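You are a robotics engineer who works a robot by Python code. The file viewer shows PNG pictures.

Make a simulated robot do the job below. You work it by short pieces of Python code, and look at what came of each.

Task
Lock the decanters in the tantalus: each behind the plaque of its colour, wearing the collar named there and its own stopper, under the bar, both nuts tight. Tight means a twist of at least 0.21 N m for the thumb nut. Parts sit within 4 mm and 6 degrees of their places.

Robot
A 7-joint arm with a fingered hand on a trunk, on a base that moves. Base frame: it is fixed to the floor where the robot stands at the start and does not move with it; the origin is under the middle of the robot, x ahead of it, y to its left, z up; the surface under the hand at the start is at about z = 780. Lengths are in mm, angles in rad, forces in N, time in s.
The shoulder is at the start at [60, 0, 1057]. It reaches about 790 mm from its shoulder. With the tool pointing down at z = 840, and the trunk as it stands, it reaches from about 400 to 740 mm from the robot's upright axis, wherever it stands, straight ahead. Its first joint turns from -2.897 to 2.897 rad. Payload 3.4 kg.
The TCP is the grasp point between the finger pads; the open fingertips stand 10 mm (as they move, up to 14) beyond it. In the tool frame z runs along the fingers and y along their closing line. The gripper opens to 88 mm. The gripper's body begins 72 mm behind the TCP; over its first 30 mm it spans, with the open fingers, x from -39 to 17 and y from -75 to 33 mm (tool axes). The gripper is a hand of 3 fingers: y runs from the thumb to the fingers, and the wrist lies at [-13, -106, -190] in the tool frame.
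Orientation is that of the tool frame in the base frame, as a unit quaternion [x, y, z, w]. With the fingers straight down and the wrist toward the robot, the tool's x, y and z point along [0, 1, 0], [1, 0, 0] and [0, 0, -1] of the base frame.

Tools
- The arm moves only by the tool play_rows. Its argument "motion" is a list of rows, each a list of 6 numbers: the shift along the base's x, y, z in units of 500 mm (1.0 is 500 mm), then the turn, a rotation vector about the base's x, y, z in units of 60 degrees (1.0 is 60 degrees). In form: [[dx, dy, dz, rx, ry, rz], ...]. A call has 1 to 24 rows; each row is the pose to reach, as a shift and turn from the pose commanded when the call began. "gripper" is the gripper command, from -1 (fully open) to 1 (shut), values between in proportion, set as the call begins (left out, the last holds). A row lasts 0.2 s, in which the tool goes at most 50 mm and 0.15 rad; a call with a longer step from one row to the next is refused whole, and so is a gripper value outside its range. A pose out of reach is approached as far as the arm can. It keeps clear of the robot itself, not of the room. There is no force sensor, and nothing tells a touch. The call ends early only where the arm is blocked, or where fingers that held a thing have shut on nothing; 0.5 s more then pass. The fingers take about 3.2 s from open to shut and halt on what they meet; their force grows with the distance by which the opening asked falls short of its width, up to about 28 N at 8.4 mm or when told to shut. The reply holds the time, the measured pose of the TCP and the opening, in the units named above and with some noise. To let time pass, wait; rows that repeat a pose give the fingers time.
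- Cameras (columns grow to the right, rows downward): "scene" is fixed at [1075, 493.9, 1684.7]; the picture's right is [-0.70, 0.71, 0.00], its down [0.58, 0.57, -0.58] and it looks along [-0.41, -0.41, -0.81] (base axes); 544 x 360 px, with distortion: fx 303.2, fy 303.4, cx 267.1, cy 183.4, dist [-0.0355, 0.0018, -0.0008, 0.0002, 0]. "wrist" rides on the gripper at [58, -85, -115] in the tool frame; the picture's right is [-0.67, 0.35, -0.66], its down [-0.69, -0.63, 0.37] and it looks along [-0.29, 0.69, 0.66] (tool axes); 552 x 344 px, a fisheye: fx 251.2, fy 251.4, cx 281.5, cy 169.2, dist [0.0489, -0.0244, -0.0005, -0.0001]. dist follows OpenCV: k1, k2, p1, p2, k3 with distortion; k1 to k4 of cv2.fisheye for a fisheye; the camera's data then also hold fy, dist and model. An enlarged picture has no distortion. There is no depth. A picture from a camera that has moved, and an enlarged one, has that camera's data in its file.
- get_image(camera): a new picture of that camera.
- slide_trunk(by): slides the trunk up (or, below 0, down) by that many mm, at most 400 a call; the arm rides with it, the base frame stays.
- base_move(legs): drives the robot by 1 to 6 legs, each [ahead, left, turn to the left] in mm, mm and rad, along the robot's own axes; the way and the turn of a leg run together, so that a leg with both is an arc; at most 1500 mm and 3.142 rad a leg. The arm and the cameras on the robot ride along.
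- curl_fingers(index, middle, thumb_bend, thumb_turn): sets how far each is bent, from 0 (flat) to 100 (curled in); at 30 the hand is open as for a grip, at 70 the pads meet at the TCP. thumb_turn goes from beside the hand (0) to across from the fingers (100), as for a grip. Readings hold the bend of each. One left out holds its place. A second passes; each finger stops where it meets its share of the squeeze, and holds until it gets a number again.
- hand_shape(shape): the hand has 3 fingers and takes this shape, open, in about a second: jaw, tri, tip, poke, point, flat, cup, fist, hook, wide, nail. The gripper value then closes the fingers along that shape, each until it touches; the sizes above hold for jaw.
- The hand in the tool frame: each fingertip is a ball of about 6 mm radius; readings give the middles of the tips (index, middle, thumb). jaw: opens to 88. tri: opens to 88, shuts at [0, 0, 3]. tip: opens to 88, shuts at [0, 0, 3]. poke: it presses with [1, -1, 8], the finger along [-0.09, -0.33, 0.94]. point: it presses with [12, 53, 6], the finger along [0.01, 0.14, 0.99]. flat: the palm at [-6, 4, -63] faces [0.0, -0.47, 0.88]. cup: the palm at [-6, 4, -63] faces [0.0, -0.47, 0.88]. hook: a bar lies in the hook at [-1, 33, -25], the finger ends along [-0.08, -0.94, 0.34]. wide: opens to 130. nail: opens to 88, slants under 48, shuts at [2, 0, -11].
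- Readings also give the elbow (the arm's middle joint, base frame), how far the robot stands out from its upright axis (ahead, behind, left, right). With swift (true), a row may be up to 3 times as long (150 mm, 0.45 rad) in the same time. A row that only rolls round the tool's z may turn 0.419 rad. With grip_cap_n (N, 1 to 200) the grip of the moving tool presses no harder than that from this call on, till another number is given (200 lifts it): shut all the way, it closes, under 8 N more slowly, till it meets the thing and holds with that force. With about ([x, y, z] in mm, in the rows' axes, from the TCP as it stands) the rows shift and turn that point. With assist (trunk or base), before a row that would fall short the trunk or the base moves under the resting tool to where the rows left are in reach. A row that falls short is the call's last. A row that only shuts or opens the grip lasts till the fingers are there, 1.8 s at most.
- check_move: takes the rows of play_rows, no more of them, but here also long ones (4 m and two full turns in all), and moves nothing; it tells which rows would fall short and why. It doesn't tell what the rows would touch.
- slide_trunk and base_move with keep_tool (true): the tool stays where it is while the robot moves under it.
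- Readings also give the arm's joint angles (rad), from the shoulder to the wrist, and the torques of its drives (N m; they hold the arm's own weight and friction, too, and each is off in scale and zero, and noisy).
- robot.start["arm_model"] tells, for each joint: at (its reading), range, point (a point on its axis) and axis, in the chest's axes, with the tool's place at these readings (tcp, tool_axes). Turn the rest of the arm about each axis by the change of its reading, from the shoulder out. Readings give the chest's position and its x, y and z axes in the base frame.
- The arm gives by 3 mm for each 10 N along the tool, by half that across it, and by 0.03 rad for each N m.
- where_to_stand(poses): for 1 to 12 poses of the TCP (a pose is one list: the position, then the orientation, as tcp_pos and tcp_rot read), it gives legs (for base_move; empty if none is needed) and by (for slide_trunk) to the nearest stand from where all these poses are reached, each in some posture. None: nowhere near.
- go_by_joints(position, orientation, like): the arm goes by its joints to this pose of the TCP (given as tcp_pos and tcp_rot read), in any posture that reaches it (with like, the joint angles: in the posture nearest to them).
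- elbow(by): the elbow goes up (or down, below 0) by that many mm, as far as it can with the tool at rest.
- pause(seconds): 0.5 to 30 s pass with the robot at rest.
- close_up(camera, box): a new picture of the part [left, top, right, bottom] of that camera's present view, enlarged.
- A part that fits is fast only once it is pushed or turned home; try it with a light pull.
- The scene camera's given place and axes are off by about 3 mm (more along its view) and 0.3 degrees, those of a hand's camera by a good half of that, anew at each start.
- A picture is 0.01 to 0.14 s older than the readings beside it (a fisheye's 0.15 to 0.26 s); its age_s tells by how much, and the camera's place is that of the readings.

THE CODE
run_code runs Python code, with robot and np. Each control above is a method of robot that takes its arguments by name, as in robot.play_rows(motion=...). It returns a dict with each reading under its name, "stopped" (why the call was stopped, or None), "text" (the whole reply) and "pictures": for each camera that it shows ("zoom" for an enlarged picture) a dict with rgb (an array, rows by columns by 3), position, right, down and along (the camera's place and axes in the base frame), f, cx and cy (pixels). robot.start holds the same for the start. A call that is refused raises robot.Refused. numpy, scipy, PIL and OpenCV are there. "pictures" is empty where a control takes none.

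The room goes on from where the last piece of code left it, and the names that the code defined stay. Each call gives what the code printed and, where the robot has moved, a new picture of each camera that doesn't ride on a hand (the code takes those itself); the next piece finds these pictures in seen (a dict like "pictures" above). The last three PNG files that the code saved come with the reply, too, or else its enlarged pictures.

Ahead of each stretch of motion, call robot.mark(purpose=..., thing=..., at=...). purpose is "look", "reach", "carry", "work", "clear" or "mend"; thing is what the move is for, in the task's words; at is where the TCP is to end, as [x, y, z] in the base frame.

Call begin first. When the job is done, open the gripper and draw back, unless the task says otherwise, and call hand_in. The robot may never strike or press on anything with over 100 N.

Request:
begin()

```text
The code runs in /workdir/runs/start0.
time: 0.0
tcp_pos: [366.9, -164.1, 1115.4]
tcp_rot: [0.708, 0.707, 0.0, -0.001]
width: 87.4
shape: jaw
bend: [30.0, 30.0, 30.0, 97.0]
fingertips: [[6.1, 48.5, 2.7], [-9.0, 49.2, 3.0], [0.0, -49.6, 1.4]]
joint angles: [0.457, -0.304, -0.211, 2.009, 0.401, 0.946, -0.829]
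joint torques: [-0.16, -4.29, 0.83, -4.66, 0.25, -0.21, 0.05]
elbow: [14.2, 13.4, 1316.0]
trunk travel left (down, up): [-530.0, 60.0]
robot x, y, heading: [1.7, 2.9, 0.004]
stands out: [432.0, 245.0, 239.0, 237.0]
chest position: [-0.7, 1.3, 1056.3]
chest axes: [[1.0, 0.0, 0.0007], [0.0, 1.0, -0.0003], [-0.0007, 0.0003, 1.0]]
at 0 s; pictures: scene
```

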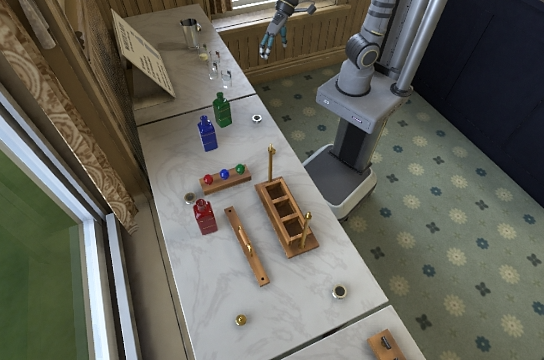

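```python
import numpy as np, cv2, json
from PIL import Image
print(robot.start.keys())
print(robot.start['text'] if 'text' in robot.start else '')
print(robot.start['arm_model'])
p=robot.start['pictures']['scene']
print({k:v for k,v in p.items() if k!='rgb'})
def zoom(cam,box,name):
    r=robot.close_up(camera=cam,box=box)
    z=r['pictures']['zoom']
    Image.fromarray(z['rgb']).save(name+'.png')
    return z
z1=zoom('scene',[170,80,350,200],'z1')
z2=zoom('scene',[170,140,350,270],'z2')
z3=zoom('scene',[200,230,420,360],'z3')
print({k:v for k,v in z1.items() if k!='rgb'}, z1['rgb'].shape)
```

```text
dict_keys(['stopped', 'text', 'time', 'tcp_pos', 'tcp_rot', 'width', 'shape', 'bend', 'fingertips', 'joint angles', 'joint torques', 'elbow', 'trunk travel left (down, up)', 'robot x, y, heading', 'stands out', 'chest position', 'chest axes', 'pictures', 'arm_model'])
time: 0.0
tcp_pos: [366.9, -164.1, 1115.4]
tcp_rot: [0.708, 0.707, 0.0, -0.001]
width: 87.4
shape: jaw
bend: [30.0, 30.0, 30.0, 97.0]
fingertips: [[6.1, 48.5, 2.7], [-9.0, 49.2, 3.0], [0.0, -49.6, 1.4]]
joint angles: [0.457, -0.304, -0.211, 2.009, 0.401, 0.946, -0.829]
joint torques: [-0.16, -4.29, 0.83, -4.66, 0.25, -0.21, 0.05]
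elbow: [14.2, 13.4, 1316.0]
trunk travel left (down, up): [-530.0, 60.0]
robot x, y, heading: [1.7, 2.9, 0.004]
stands out: [432.0, 245.0, 239.0, 237.0]
chest position: [-0.7, 1.3, 1056.3]
chest axes: [[1.0, 0.0, 0.0007], [0.0, 1.0, -0.0003], [-0.0007, 0.0003, 1.0]]
{'at': [0.45745, -0.30456, -0.21066, 2.0087, 0.40125, 0.9451, -0.8299], 'range': [[-2.86234, 2.86234], [-1.46608, 2.05949], [-2.56563, 2.56563], [0.03491, 2.56563], [-2.86234, 2.86234], [-2.00713, 2.00713], [-3.00197, 3.00197]], 'point': [[60.6, -0.3, -153.2], [60.7, -0.4, 0.3], [39.8, 9.9, 74.9], [16.4, 13.5, 258.8], [97.2, -50.7, 278.7], [263.8, -177.2, 249.2], [305.8, -177.3, 193.3]], 'axis': [[-0.0007, 0.0003, -1.0], [0.4416, 0.8972, 0.0], [-0.2684, 0.1321, 0.9542], [0.6109, 0.7893, 0.0626], [0.7884, -0.5991, -0.1397], [0.5908, 0.6739, 0.4436], [0.6008, -0.0004, -0.7994]], 'slides': [False, False, False, False, False, False, False], 'tcp': [369.4, -164.6, 59.3], 'tool_axes': [[0.0014, 1.0, 0.0005], [1.0, -0.0014, -0.0013], [-0.0013, 0.0005, -1.0]]}
{'position': array([1075. ,  493.9, 1684.7]), 'right': array([-0.7004,  0.7137,  0.    ]), 'down': array([ 0.5814,  0.5706, -0.58  ]), 'along': array([-0.414 , -0.4062, -0.8146]), 'f': 303.2, 'cx': 267.1, 'cy': 183.4, 'fy': 303.4, 'dist': array([-0.0355,  0.0018, -0.0008,  0.0002,  0.    ]), 'model': 'radial', 'age_s': 0.082}
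{'position': array([1075. ,  493.9, 1684.7]), 'right': array([-0.7004,  0.7137,  0.    ]), 'down': array([ 0.5814,  0.5706, -0.58  ]), 'along': array([-0.414 , -0.4062, -0.8146]), 'f': 900.6, 'cx': 293.3, 'cy': 308.8, 'age_s': 0.082} (358, 544, 3)
at 0 s; pictures: z1.png, z2.png, z3.png
```

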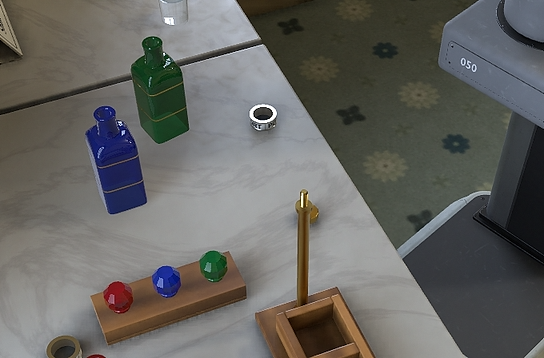

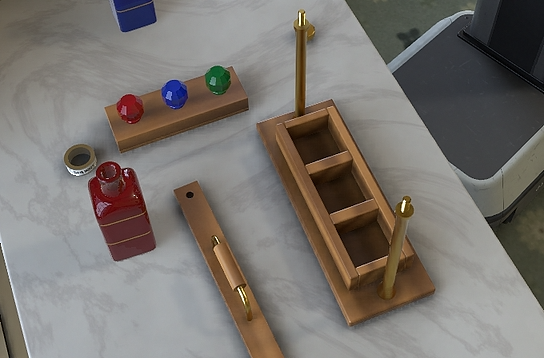

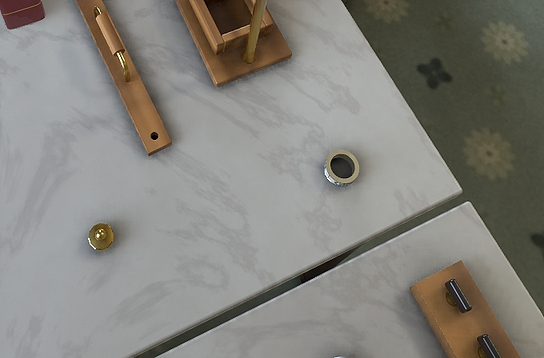

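```python
r=robot.get_image(camera='wrist')
w=r['pictures']['wrist']
print({k:v for k,v in w.items() if k!='rgb'})
Image.fromarray(w['rgb']).resize((1104,688),Image.LANCZOS).save('w.png')
def zoom(cam,box,name=None,scale=2):
    r=robot.close_up(camera=cam,box=box)
    z=r['pictures']['zoom']
    if name:
        im=Image.fromarray(z['rgb']); im.resize((int(im.width*scale),int(im.height*scale)),Image.LANCZOS).save(name+'.png')
    return z
za=zoom('scene',[240,135,330,195],'za')
zb=zoom('scene',[255,200,345,260],'zb')
```

```text
{'position': array([ 281.9, -106.5, 1231.1]), 'right': array([ 0.3472, -0.6699,  0.6562]), 'down': array([-0.63  , -0.685 , -0.3659]), 'along': array([ 0.6946, -0.2864, -0.6599]), 'f': 251.2, 'cx': 281.5, 'cy': 169.2, 'fy': 251.4, 'dist': array([ 0.0489, -0.0244, -0.0005, -0.0001]), 'model': 'fisheye', 'age_s': 0.199}
at 0 s; pictures: w.png, za.png, zb.png
```

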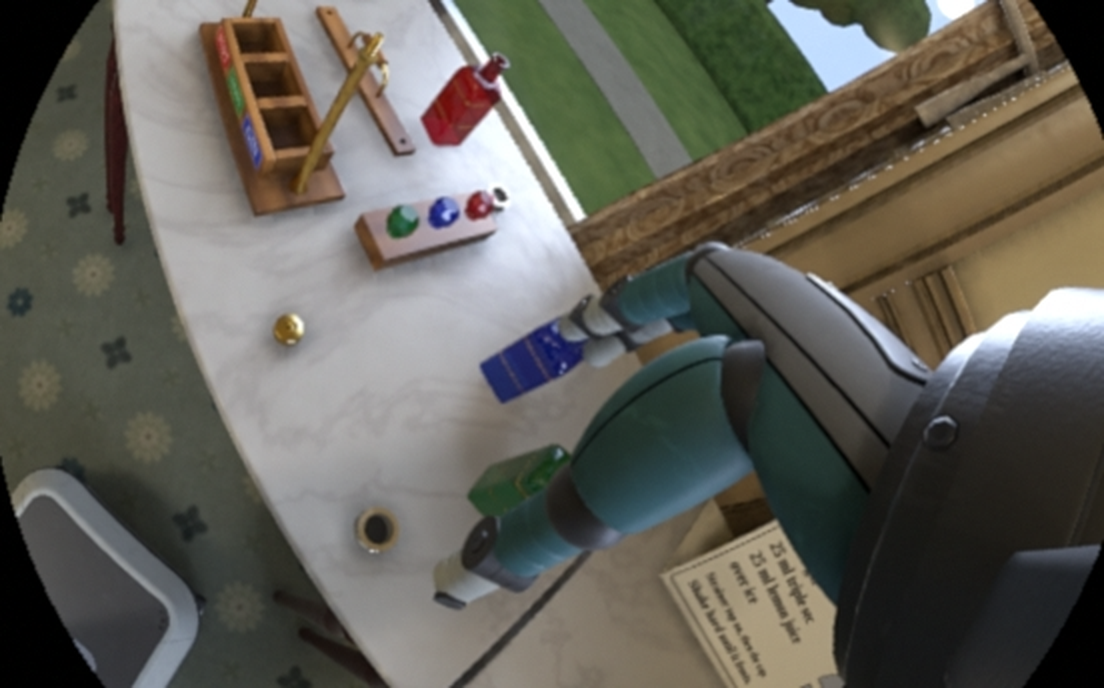

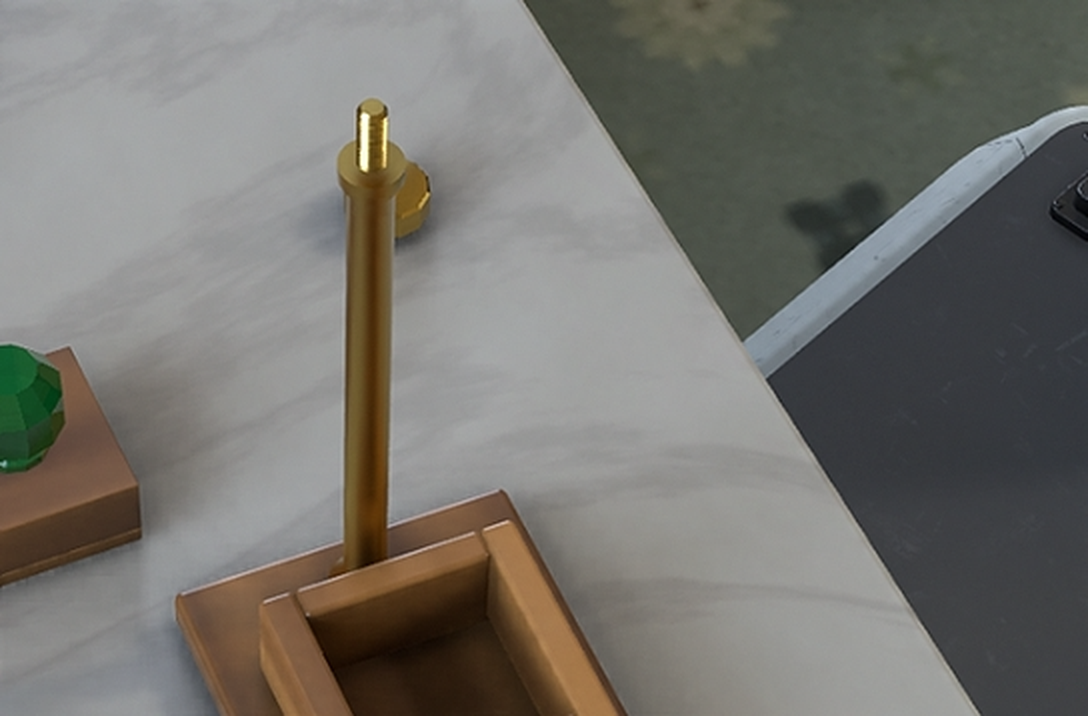

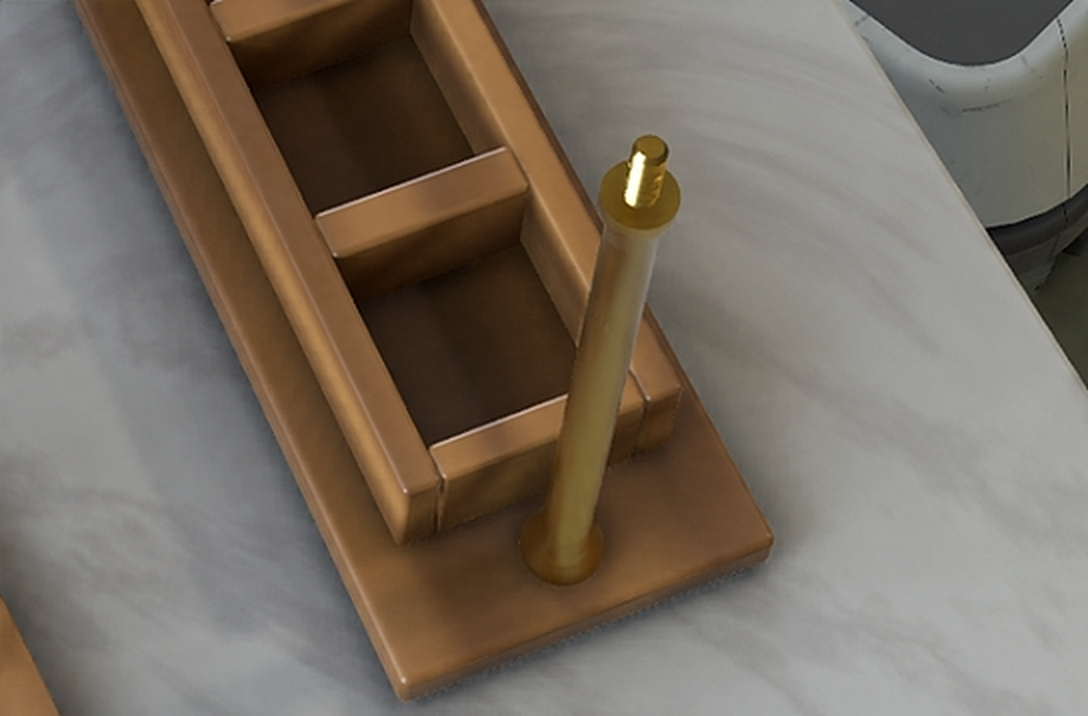

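```python
wa=zoom('wrist',[90,0,190,110],'wa')
print({k:v for k,v in wa.items() if k!='rgb'},wa['rgb'].shape)
wb=zoom('wrist',[160,240,220,290],'wb')
zc=zoom('scene',[170,180,230,240],'zc')
```

```text
{'position': array([ 281.9, -106.5, 1231.1]), 'right': array([ 0.3472, -0.6699,  0.6562]), 'down': array([-0.63  , -0.685 , -0.3659]), 'along': array([ 0.6946, -0.2864, -0.6599]), 'f': 720.9, 'cx': 829.3, 'cy': 731.6, 'age_s': 0.199} (552, 552, 3)
at 0 s; pictures: wa.png, wb.png, zc.png
```

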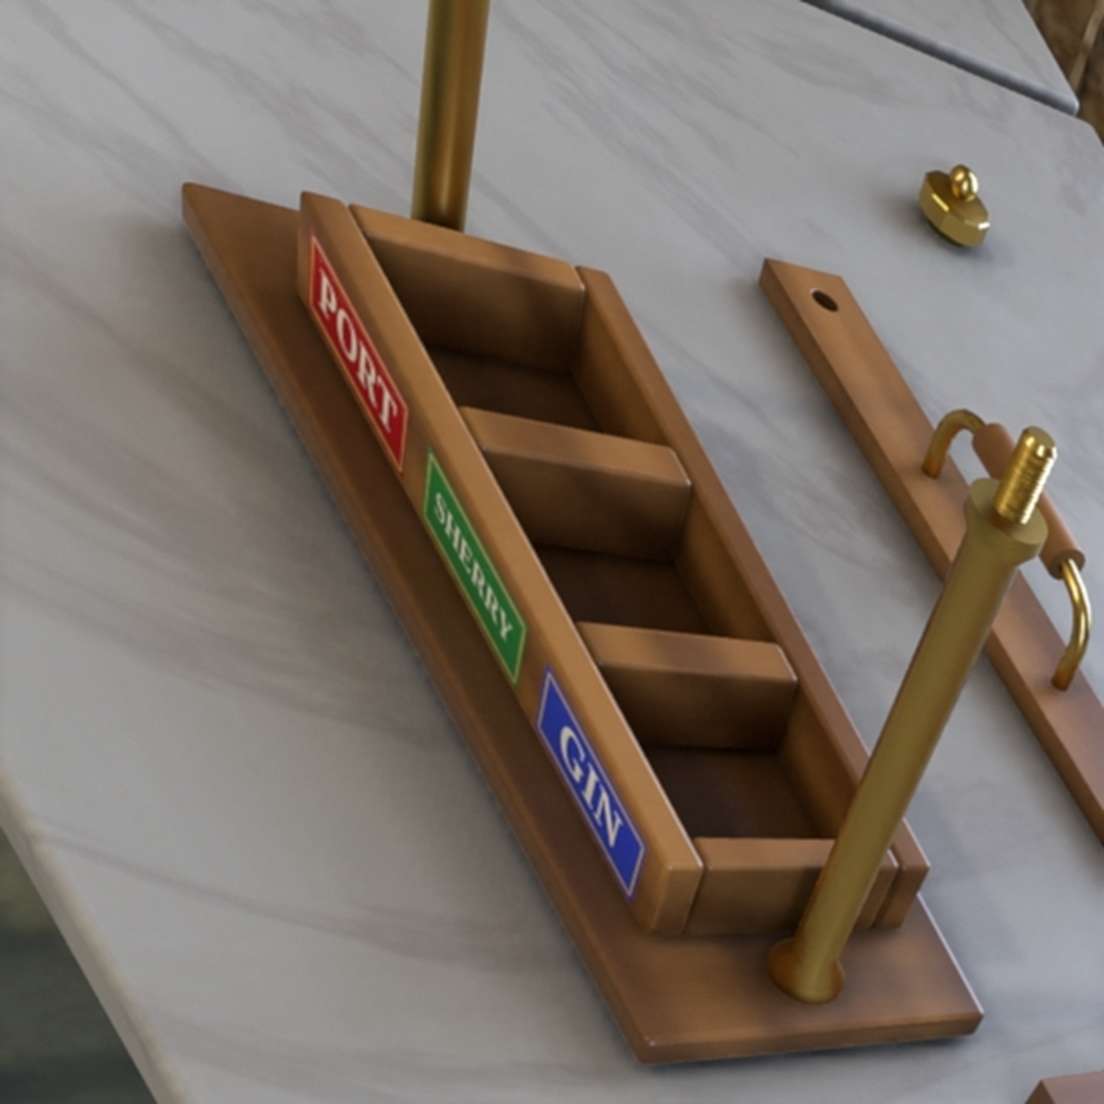

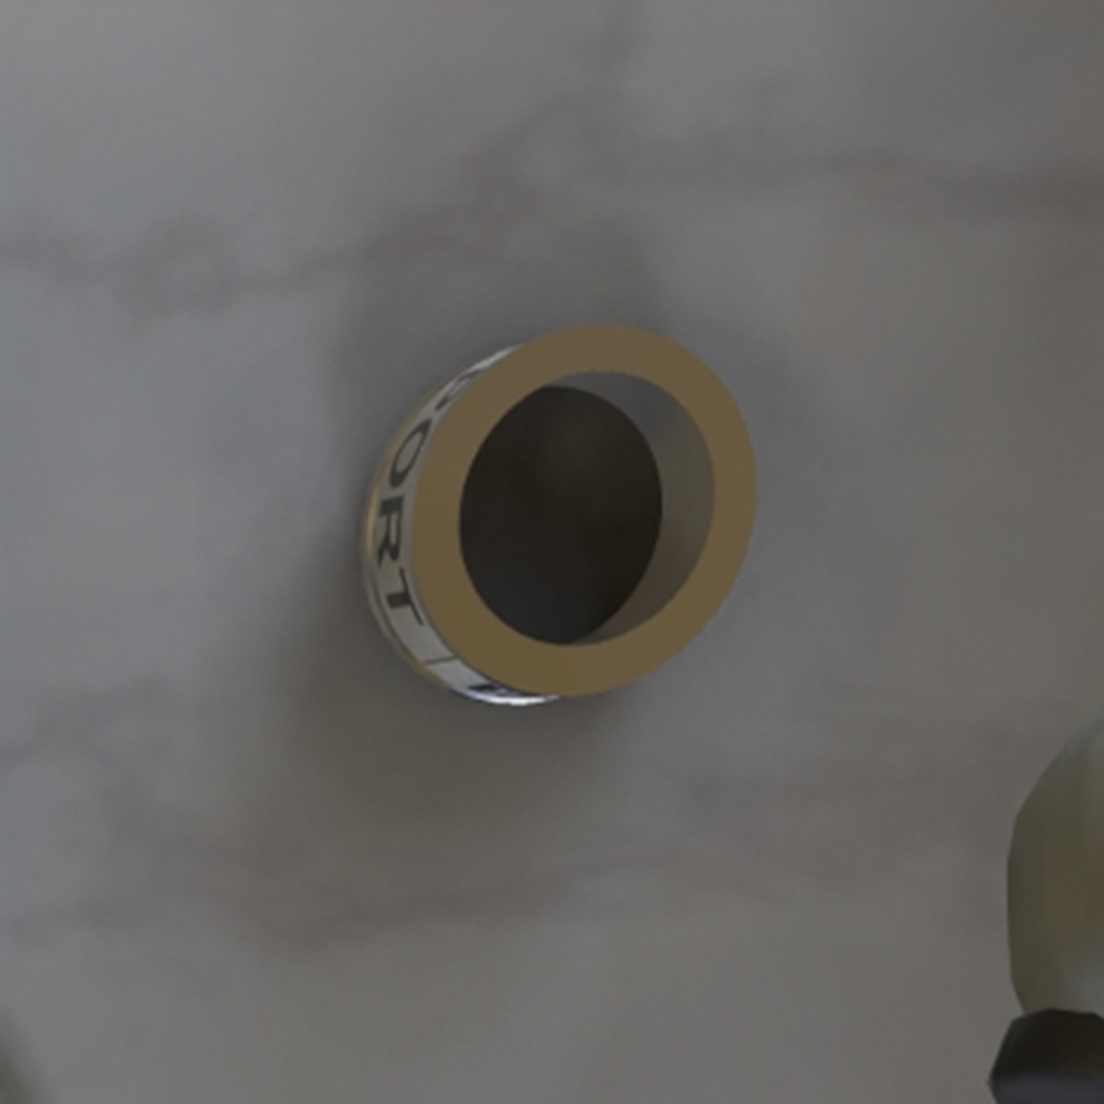

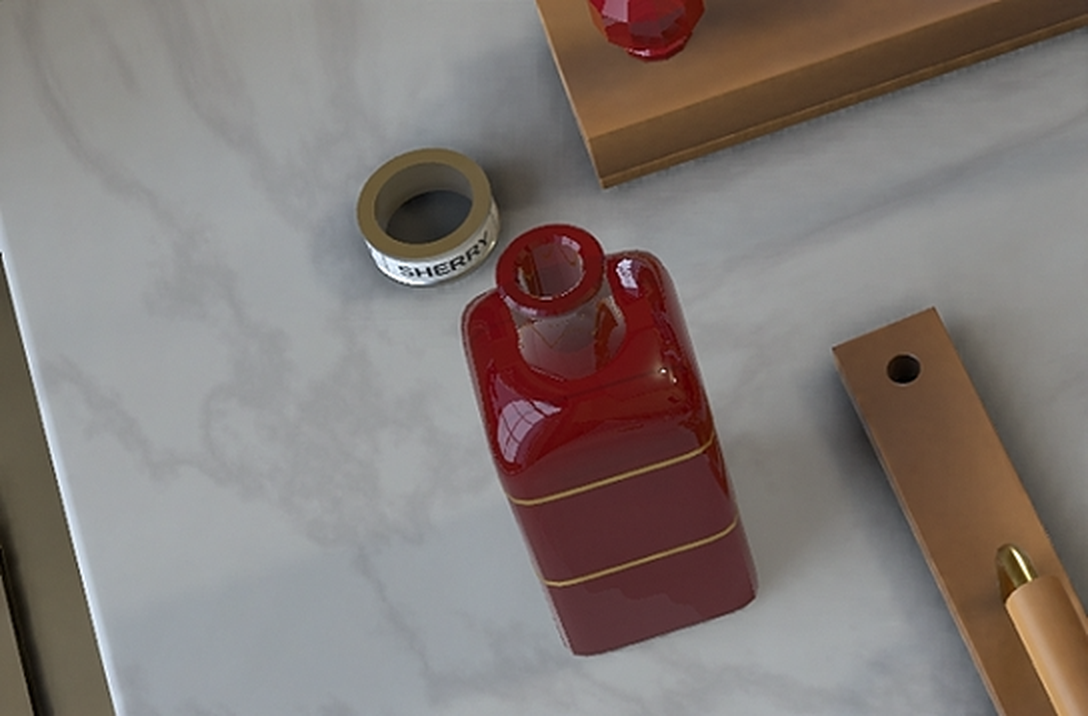

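```python
zd=zoom('scene',[315,272,365,312],'zd')
ze=zoom('scene',[216,300,266,340],'ze')
zf=zoom('scene',[195,155,255,200],'zf')
for z in (zd,ze,zf): print(z['f'],z['cx'],z['cy'],z['rgb'].shape)
```

```text
2652.6 -371.3 -778.5 (358, 544, 3)
2641.6 502.0 -1021.5 (358, 544, 3)
2410.2 607.1 225.9 (358, 544, 3)
at 0 s; pictures: zd.png, ze.png, zf.png
```

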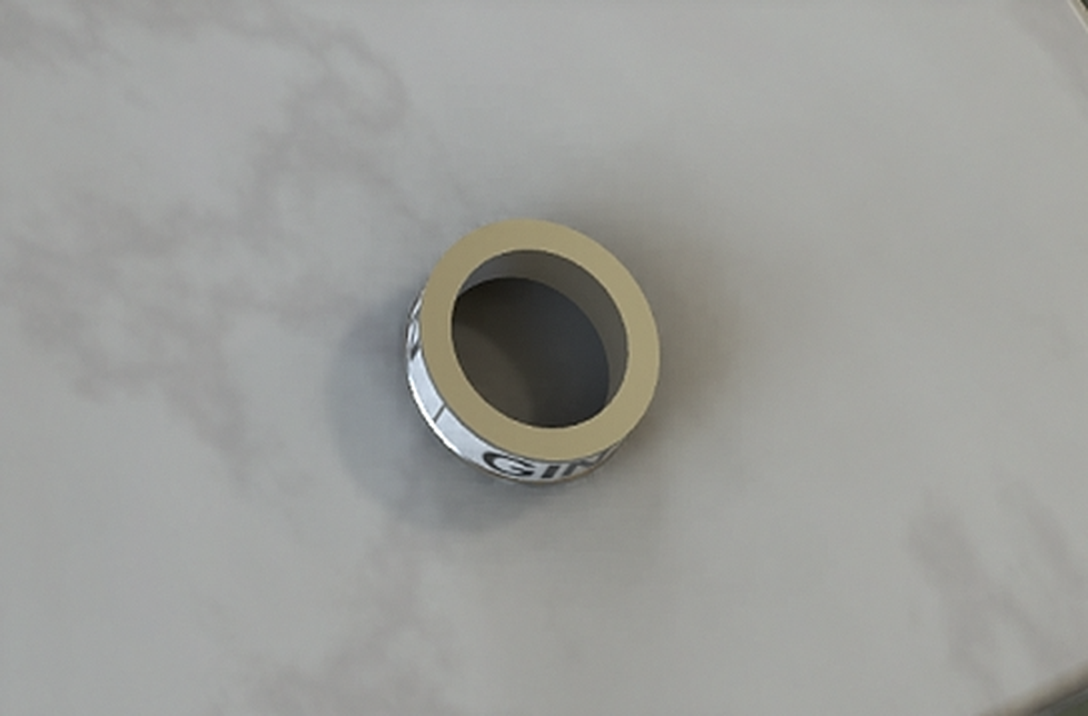

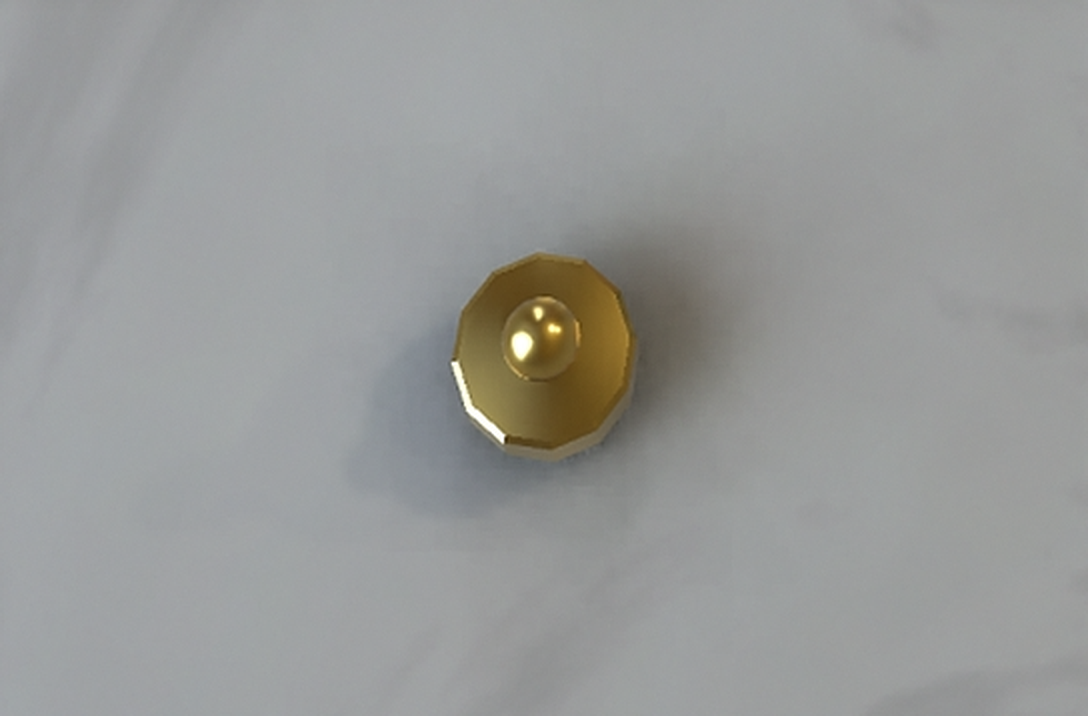

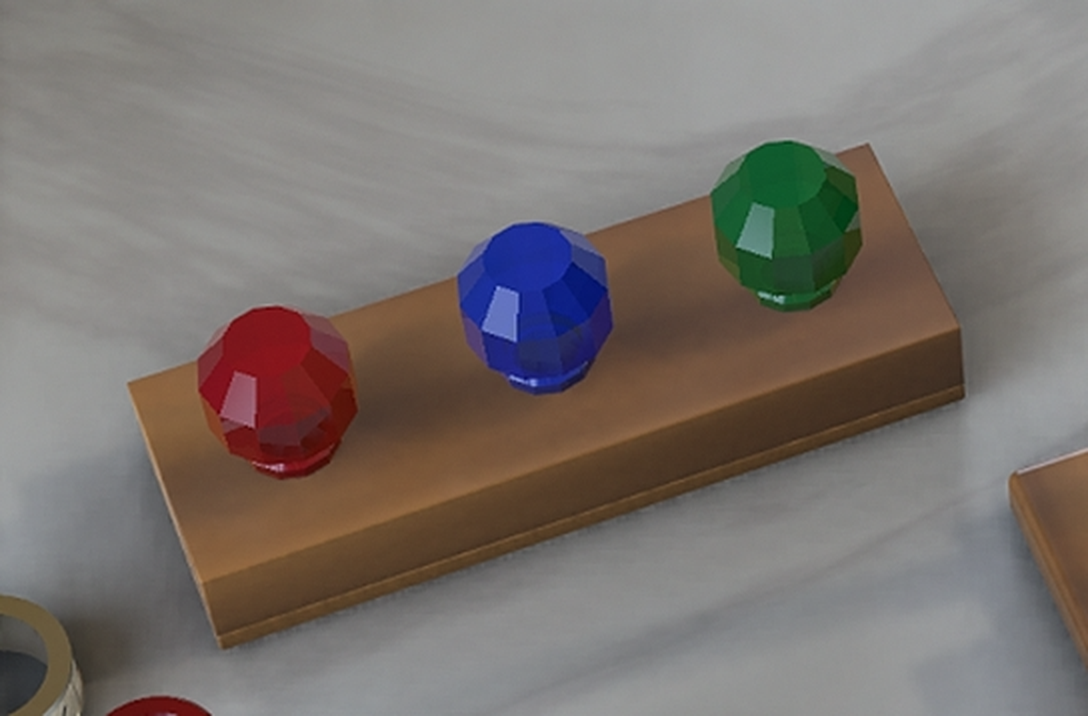

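```python
wc=zoom('wrist',[170,80,265,145],'wc')
wd=zoom('wrist',[200,15,270,85],'wd')
we=zoom('wrist',[225,140,315,265],'we')
```

```text
at 0 s; pictures: wc.png, wd.png, we.png
```

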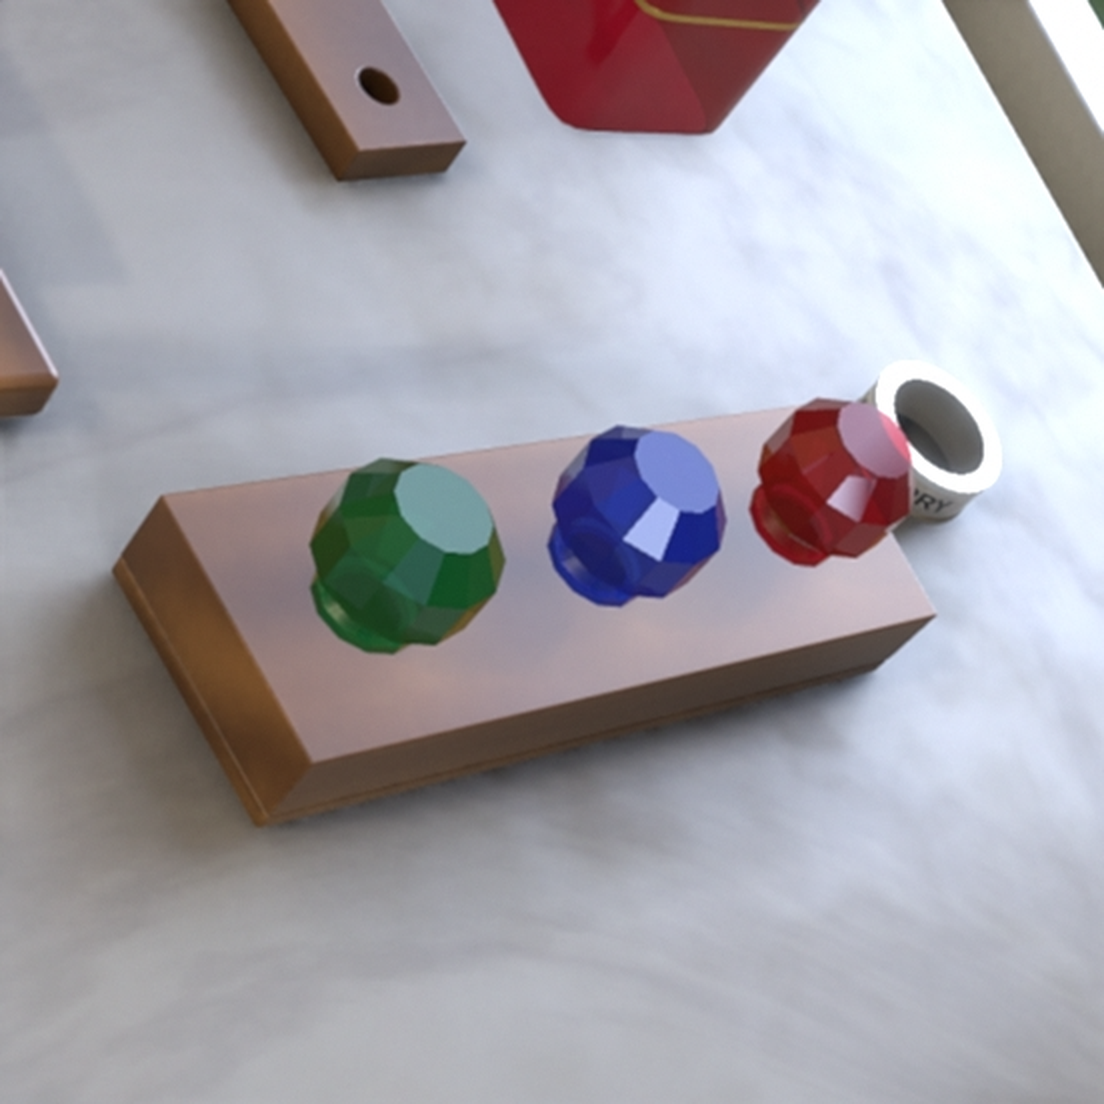

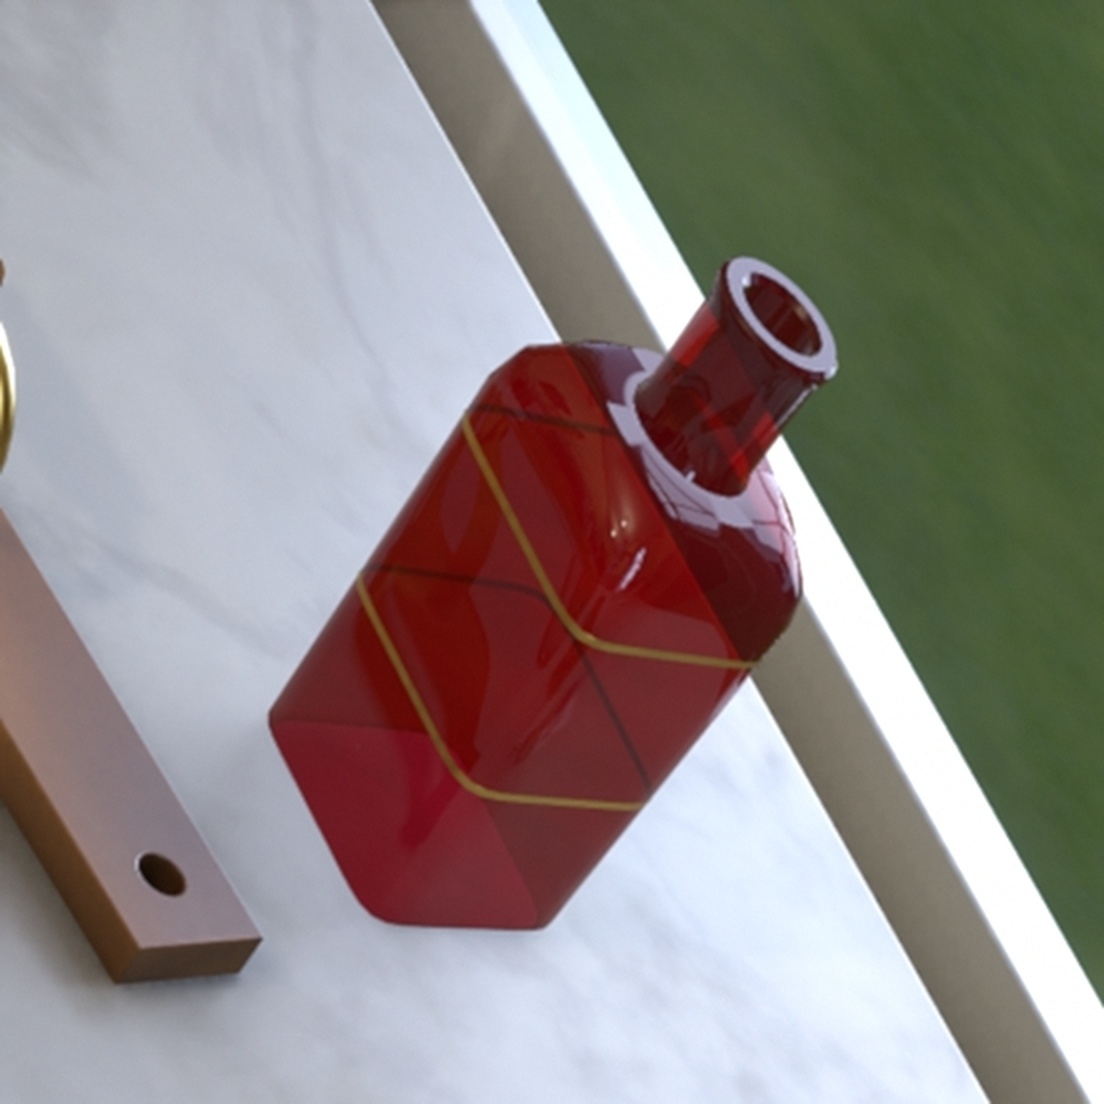

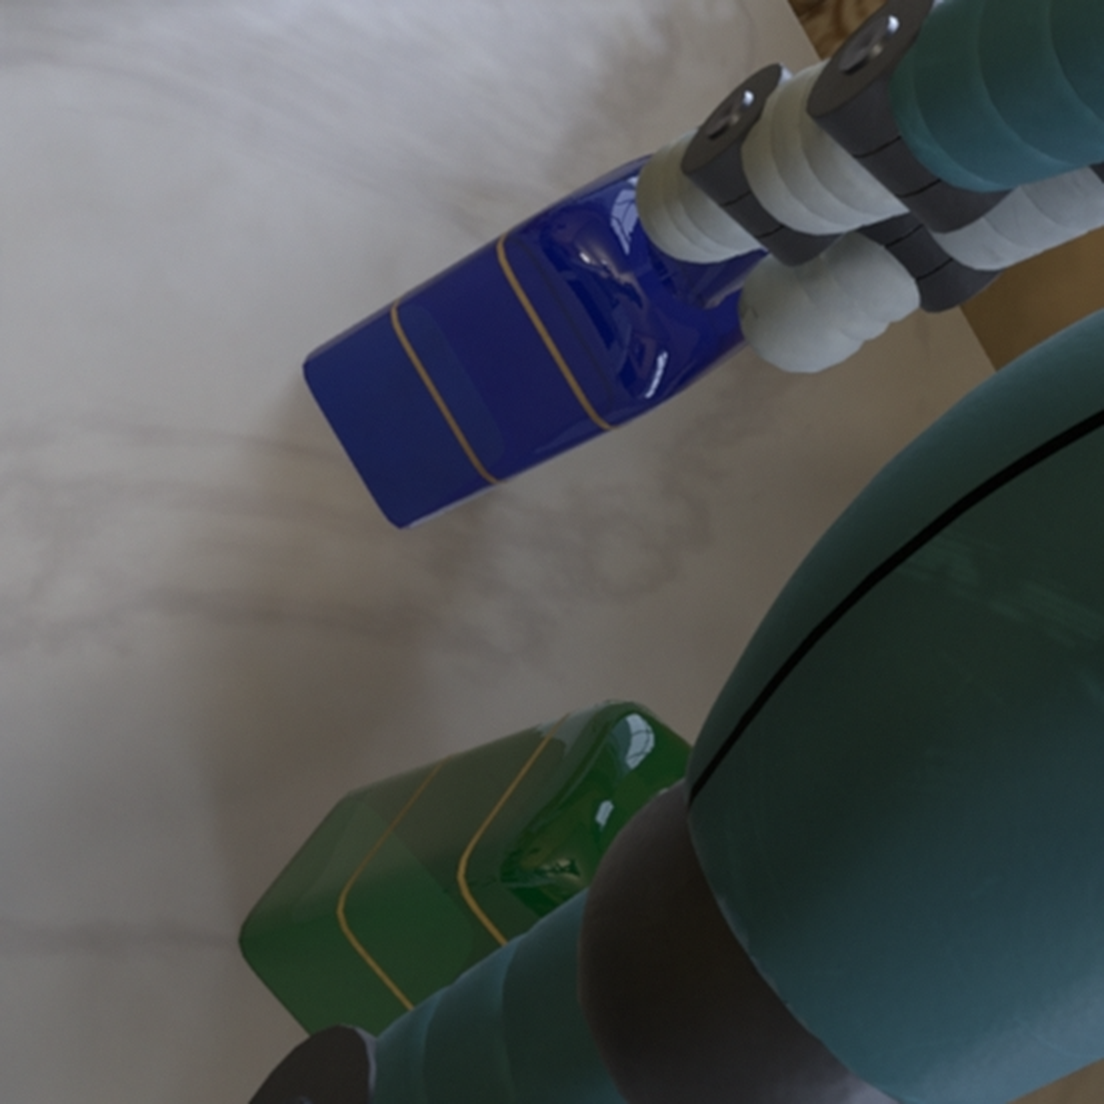

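```python
zg=zoom('scene',[185,85,275,155],'zg')
zh=zoom('scene',[200,200,300,292],'zh')
wf=zoom('wrist',[120,140,170,190],'wf')
```

```text
at 0 s; pictures: zg.png, zh.png, wf.png
```

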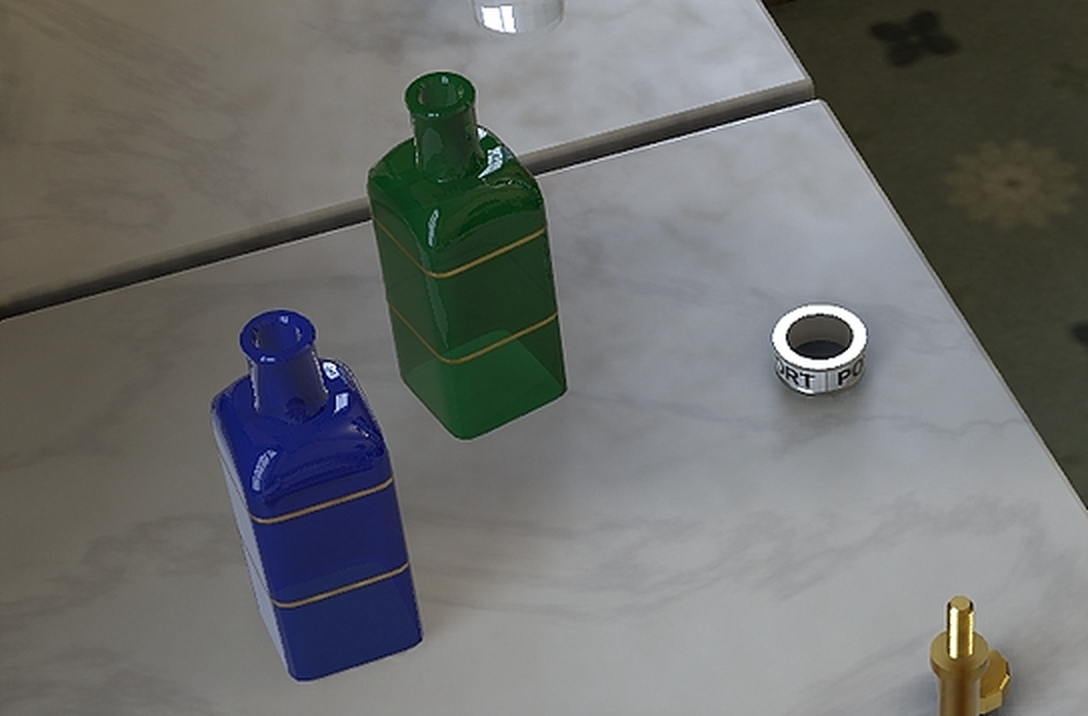

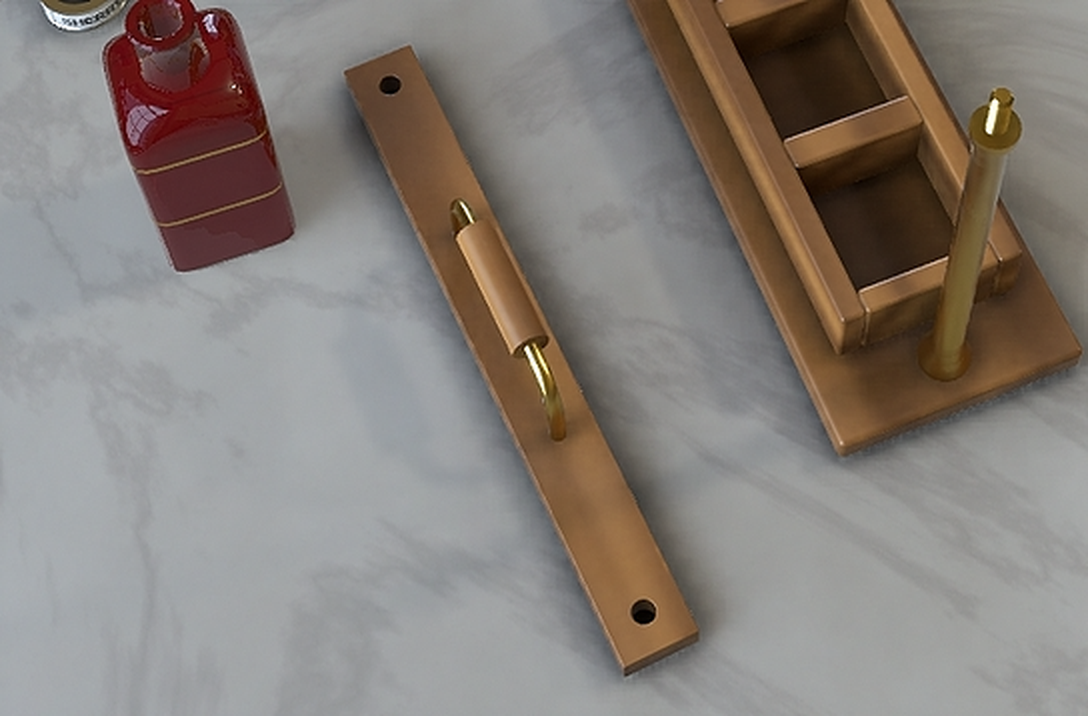

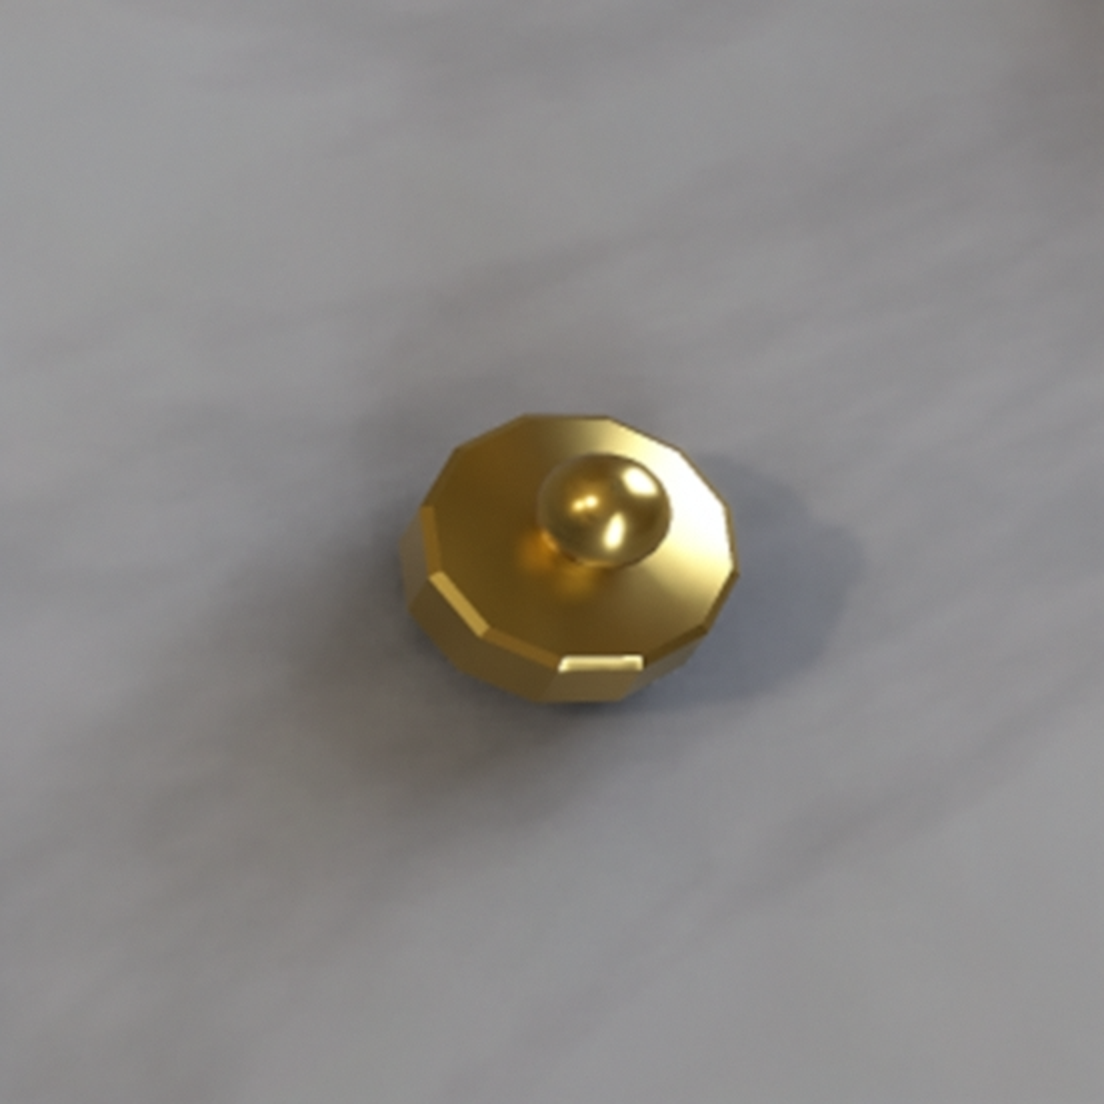

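```python
from scipy.spatial.transform import Rotation as Rot
from scipy.optimize import least_squares
np.set_printoptions(precision=2,suppress=True,linewidth=160)
def camR(z): return np.stack([z['right'],z['down'],z['along']],1)
def ray(z,u,v,s=2):
    u=(u+.5)/s-.5; v=(v+.5)/s-.5
    d=camR(z)@np.array([(u-z['cx'])/z['f'],(v-z['cy'])/z['f'],1.]); return np.array(z['position'],float),d/np.linalg.norm(d)
def proj(z,P,s=2):
    q=np.linalg.solve(camR(z),(np.atleast_2d(P)-z['position']).T).T
    uv=np.stack([q[:,0]/q[:,2]*z['f']+z['cx'],q[:,1]/q[:,2]*z['f']+z['cy']],1)
    return (uv+.5)*s-.5
def onz(z,u,v,h,s=2):
    o,d=ray(z,u,v,s); return o+d*(h-o[2])/d[2]
def tri(*obs):
    A=np.zeros((3,3));b=np.zeros(3);rs=[]
    for z,u,v in obs:
        o,d=ray(z,u,v); M=np.eye(3)-np.outer(d,d);A+=M;b+=M@o;rs.append((o,M))
    P=np.linalg.solve(A,b)
    return P,np.array([np.linalg.norm(M@(P-o)) for o,M in rs])
pts={
'postR_top':[(za,372,106),(wa,1038,438)],
'postR_sh':[(za,372,164),(wa,1009,510)],
'base_nearR':[(za,502,490),(wa,648,1044)],
'base_farR':[(za,178,597),(wa,982,1016)],
'base_nearL':[(zb,772,540),(wa,185,184)],
'box_nearR':[(za,510,521),(wa,667,871)],
'box_farR':[(za,261,602),(wa,929,867)],
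'box_nearL':[(zb,681,386),(wa,303,192)],
'box_farL':[(zb,407,494),(wa,607,273)],
'barholeR':[(zc,903,368),(wd,161,874)],
'barholeL':[(zh,643,611),(wa,824,300)],
'bar_nearR':[(zc,934,307),(wd,139,946)],
'bar_farR':[(zc,833,348),(wd,262,938)],
'redmouth':[(zc,550,266),(wd,782,315)],
'stG':[(zf,784,172),(wc,445,508)],
'stB':[(zf,529,254),(wc,679,471)],
'stR':[(zf,270,339),(wc,874,441)],
'rack1':[(zf,868,143),(wc,312,762)],
'rack2':[(zf,959,326),(wc,163,495)],
'rack3':[(zf,128,383),(wc,936,616)],
'rack2b':[(zf,964,397),(wc,113,571)],
'colSherry':[(zc,424,203),(wc,938,426)],
'colPort':[(zg,820,335),(wb,585,509)],
'nutL':[(ze,540,338),(wa,963,181)],
}
for k,o in pts.items(): print(k,*tri(*o))
```

```text
postR_top [ 615.     57.63 1002.3 ] [0.03 0.03]
postR_sh [615.7   57.91 981.29] [0.48 0.48]
base_nearR [558.57  61.03 788.62] [0.53 0.53]
base_farR [657.32  18.66 789.34] [0.78 0.78]
base_nearL [676.2  334.51 789.96] [0.36 0.36]
box_nearR [585.09  87.37 823.15] [0.3 0.3]
box_farR [658.18  56.31 824.93] [0.45 0.45]
box_nearL [674.8  296.37 825.28] [0.22 0.22]
box_farL [748.12 265.66 825.59] [0.23 0.23]
barholeR [790.73  36.39 788.51] [0.72 0.72]
barholeL [876.95 281.64 789.1 ] [0.46 0.46]
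bar_nearR [770.89  27.12 788.25] [0.95 0.95]
bar_farR [800.33  16.46 787.94] [0.98 0.98]
redmouth [876.68  23.31 927.92] [0.81 0.81]
stG [658.86 -51.54 840.37] [1.35 1.35]
stB [714.4  -74.47 840.98] [1.45 1.45]
stR [769.41 -97.1  840.99] [1.48 1.48]
rack1 [620.71 -67.85 803.07] [1.31 1.31]
rack2 [643.22 -13.   803.59] [1. 1.]
rack3 [ 786.45 -136.22  804.1 ] [1.55 1.55]
rack2b [643.16 -13.28 775.75] [1.12 1.12]
colSherry [ 853.73 -104.63  793.06] [1.26 1.26]
colPort [ 402.62 -229.59  788.56] [1.68 1.68]
nutL [1000.49  320.22  800.97] [0.39 0.39]
at 0 s; pictures: none, as the robot has not moved
```

```python
zi=zoom('scene',[250,60,480,260],'zi')
wg=zoom('wrist',[0,0,150,200],'wg')
wh=zoom('wrist',[10,200,220,344],'wh')
print(onz(zg,820,99,777),onz(zg,1088,513,777),onz(za,521,0,777),onz(za,975,716,777),onz(zb,1088,390,777))
print(onz(zd,540,339,794))
```

```text
[ 283.96 -348.98  777.  ] [390.92 -83.66 777.  ] [391.1  -84.17 777.  ] [514.33 214.63 777.  ] [574.36 366.45 777.  ]
[747.66 467.88 794.  ]
at 0 s; pictures: zi.png, wg.png, wh.png
```

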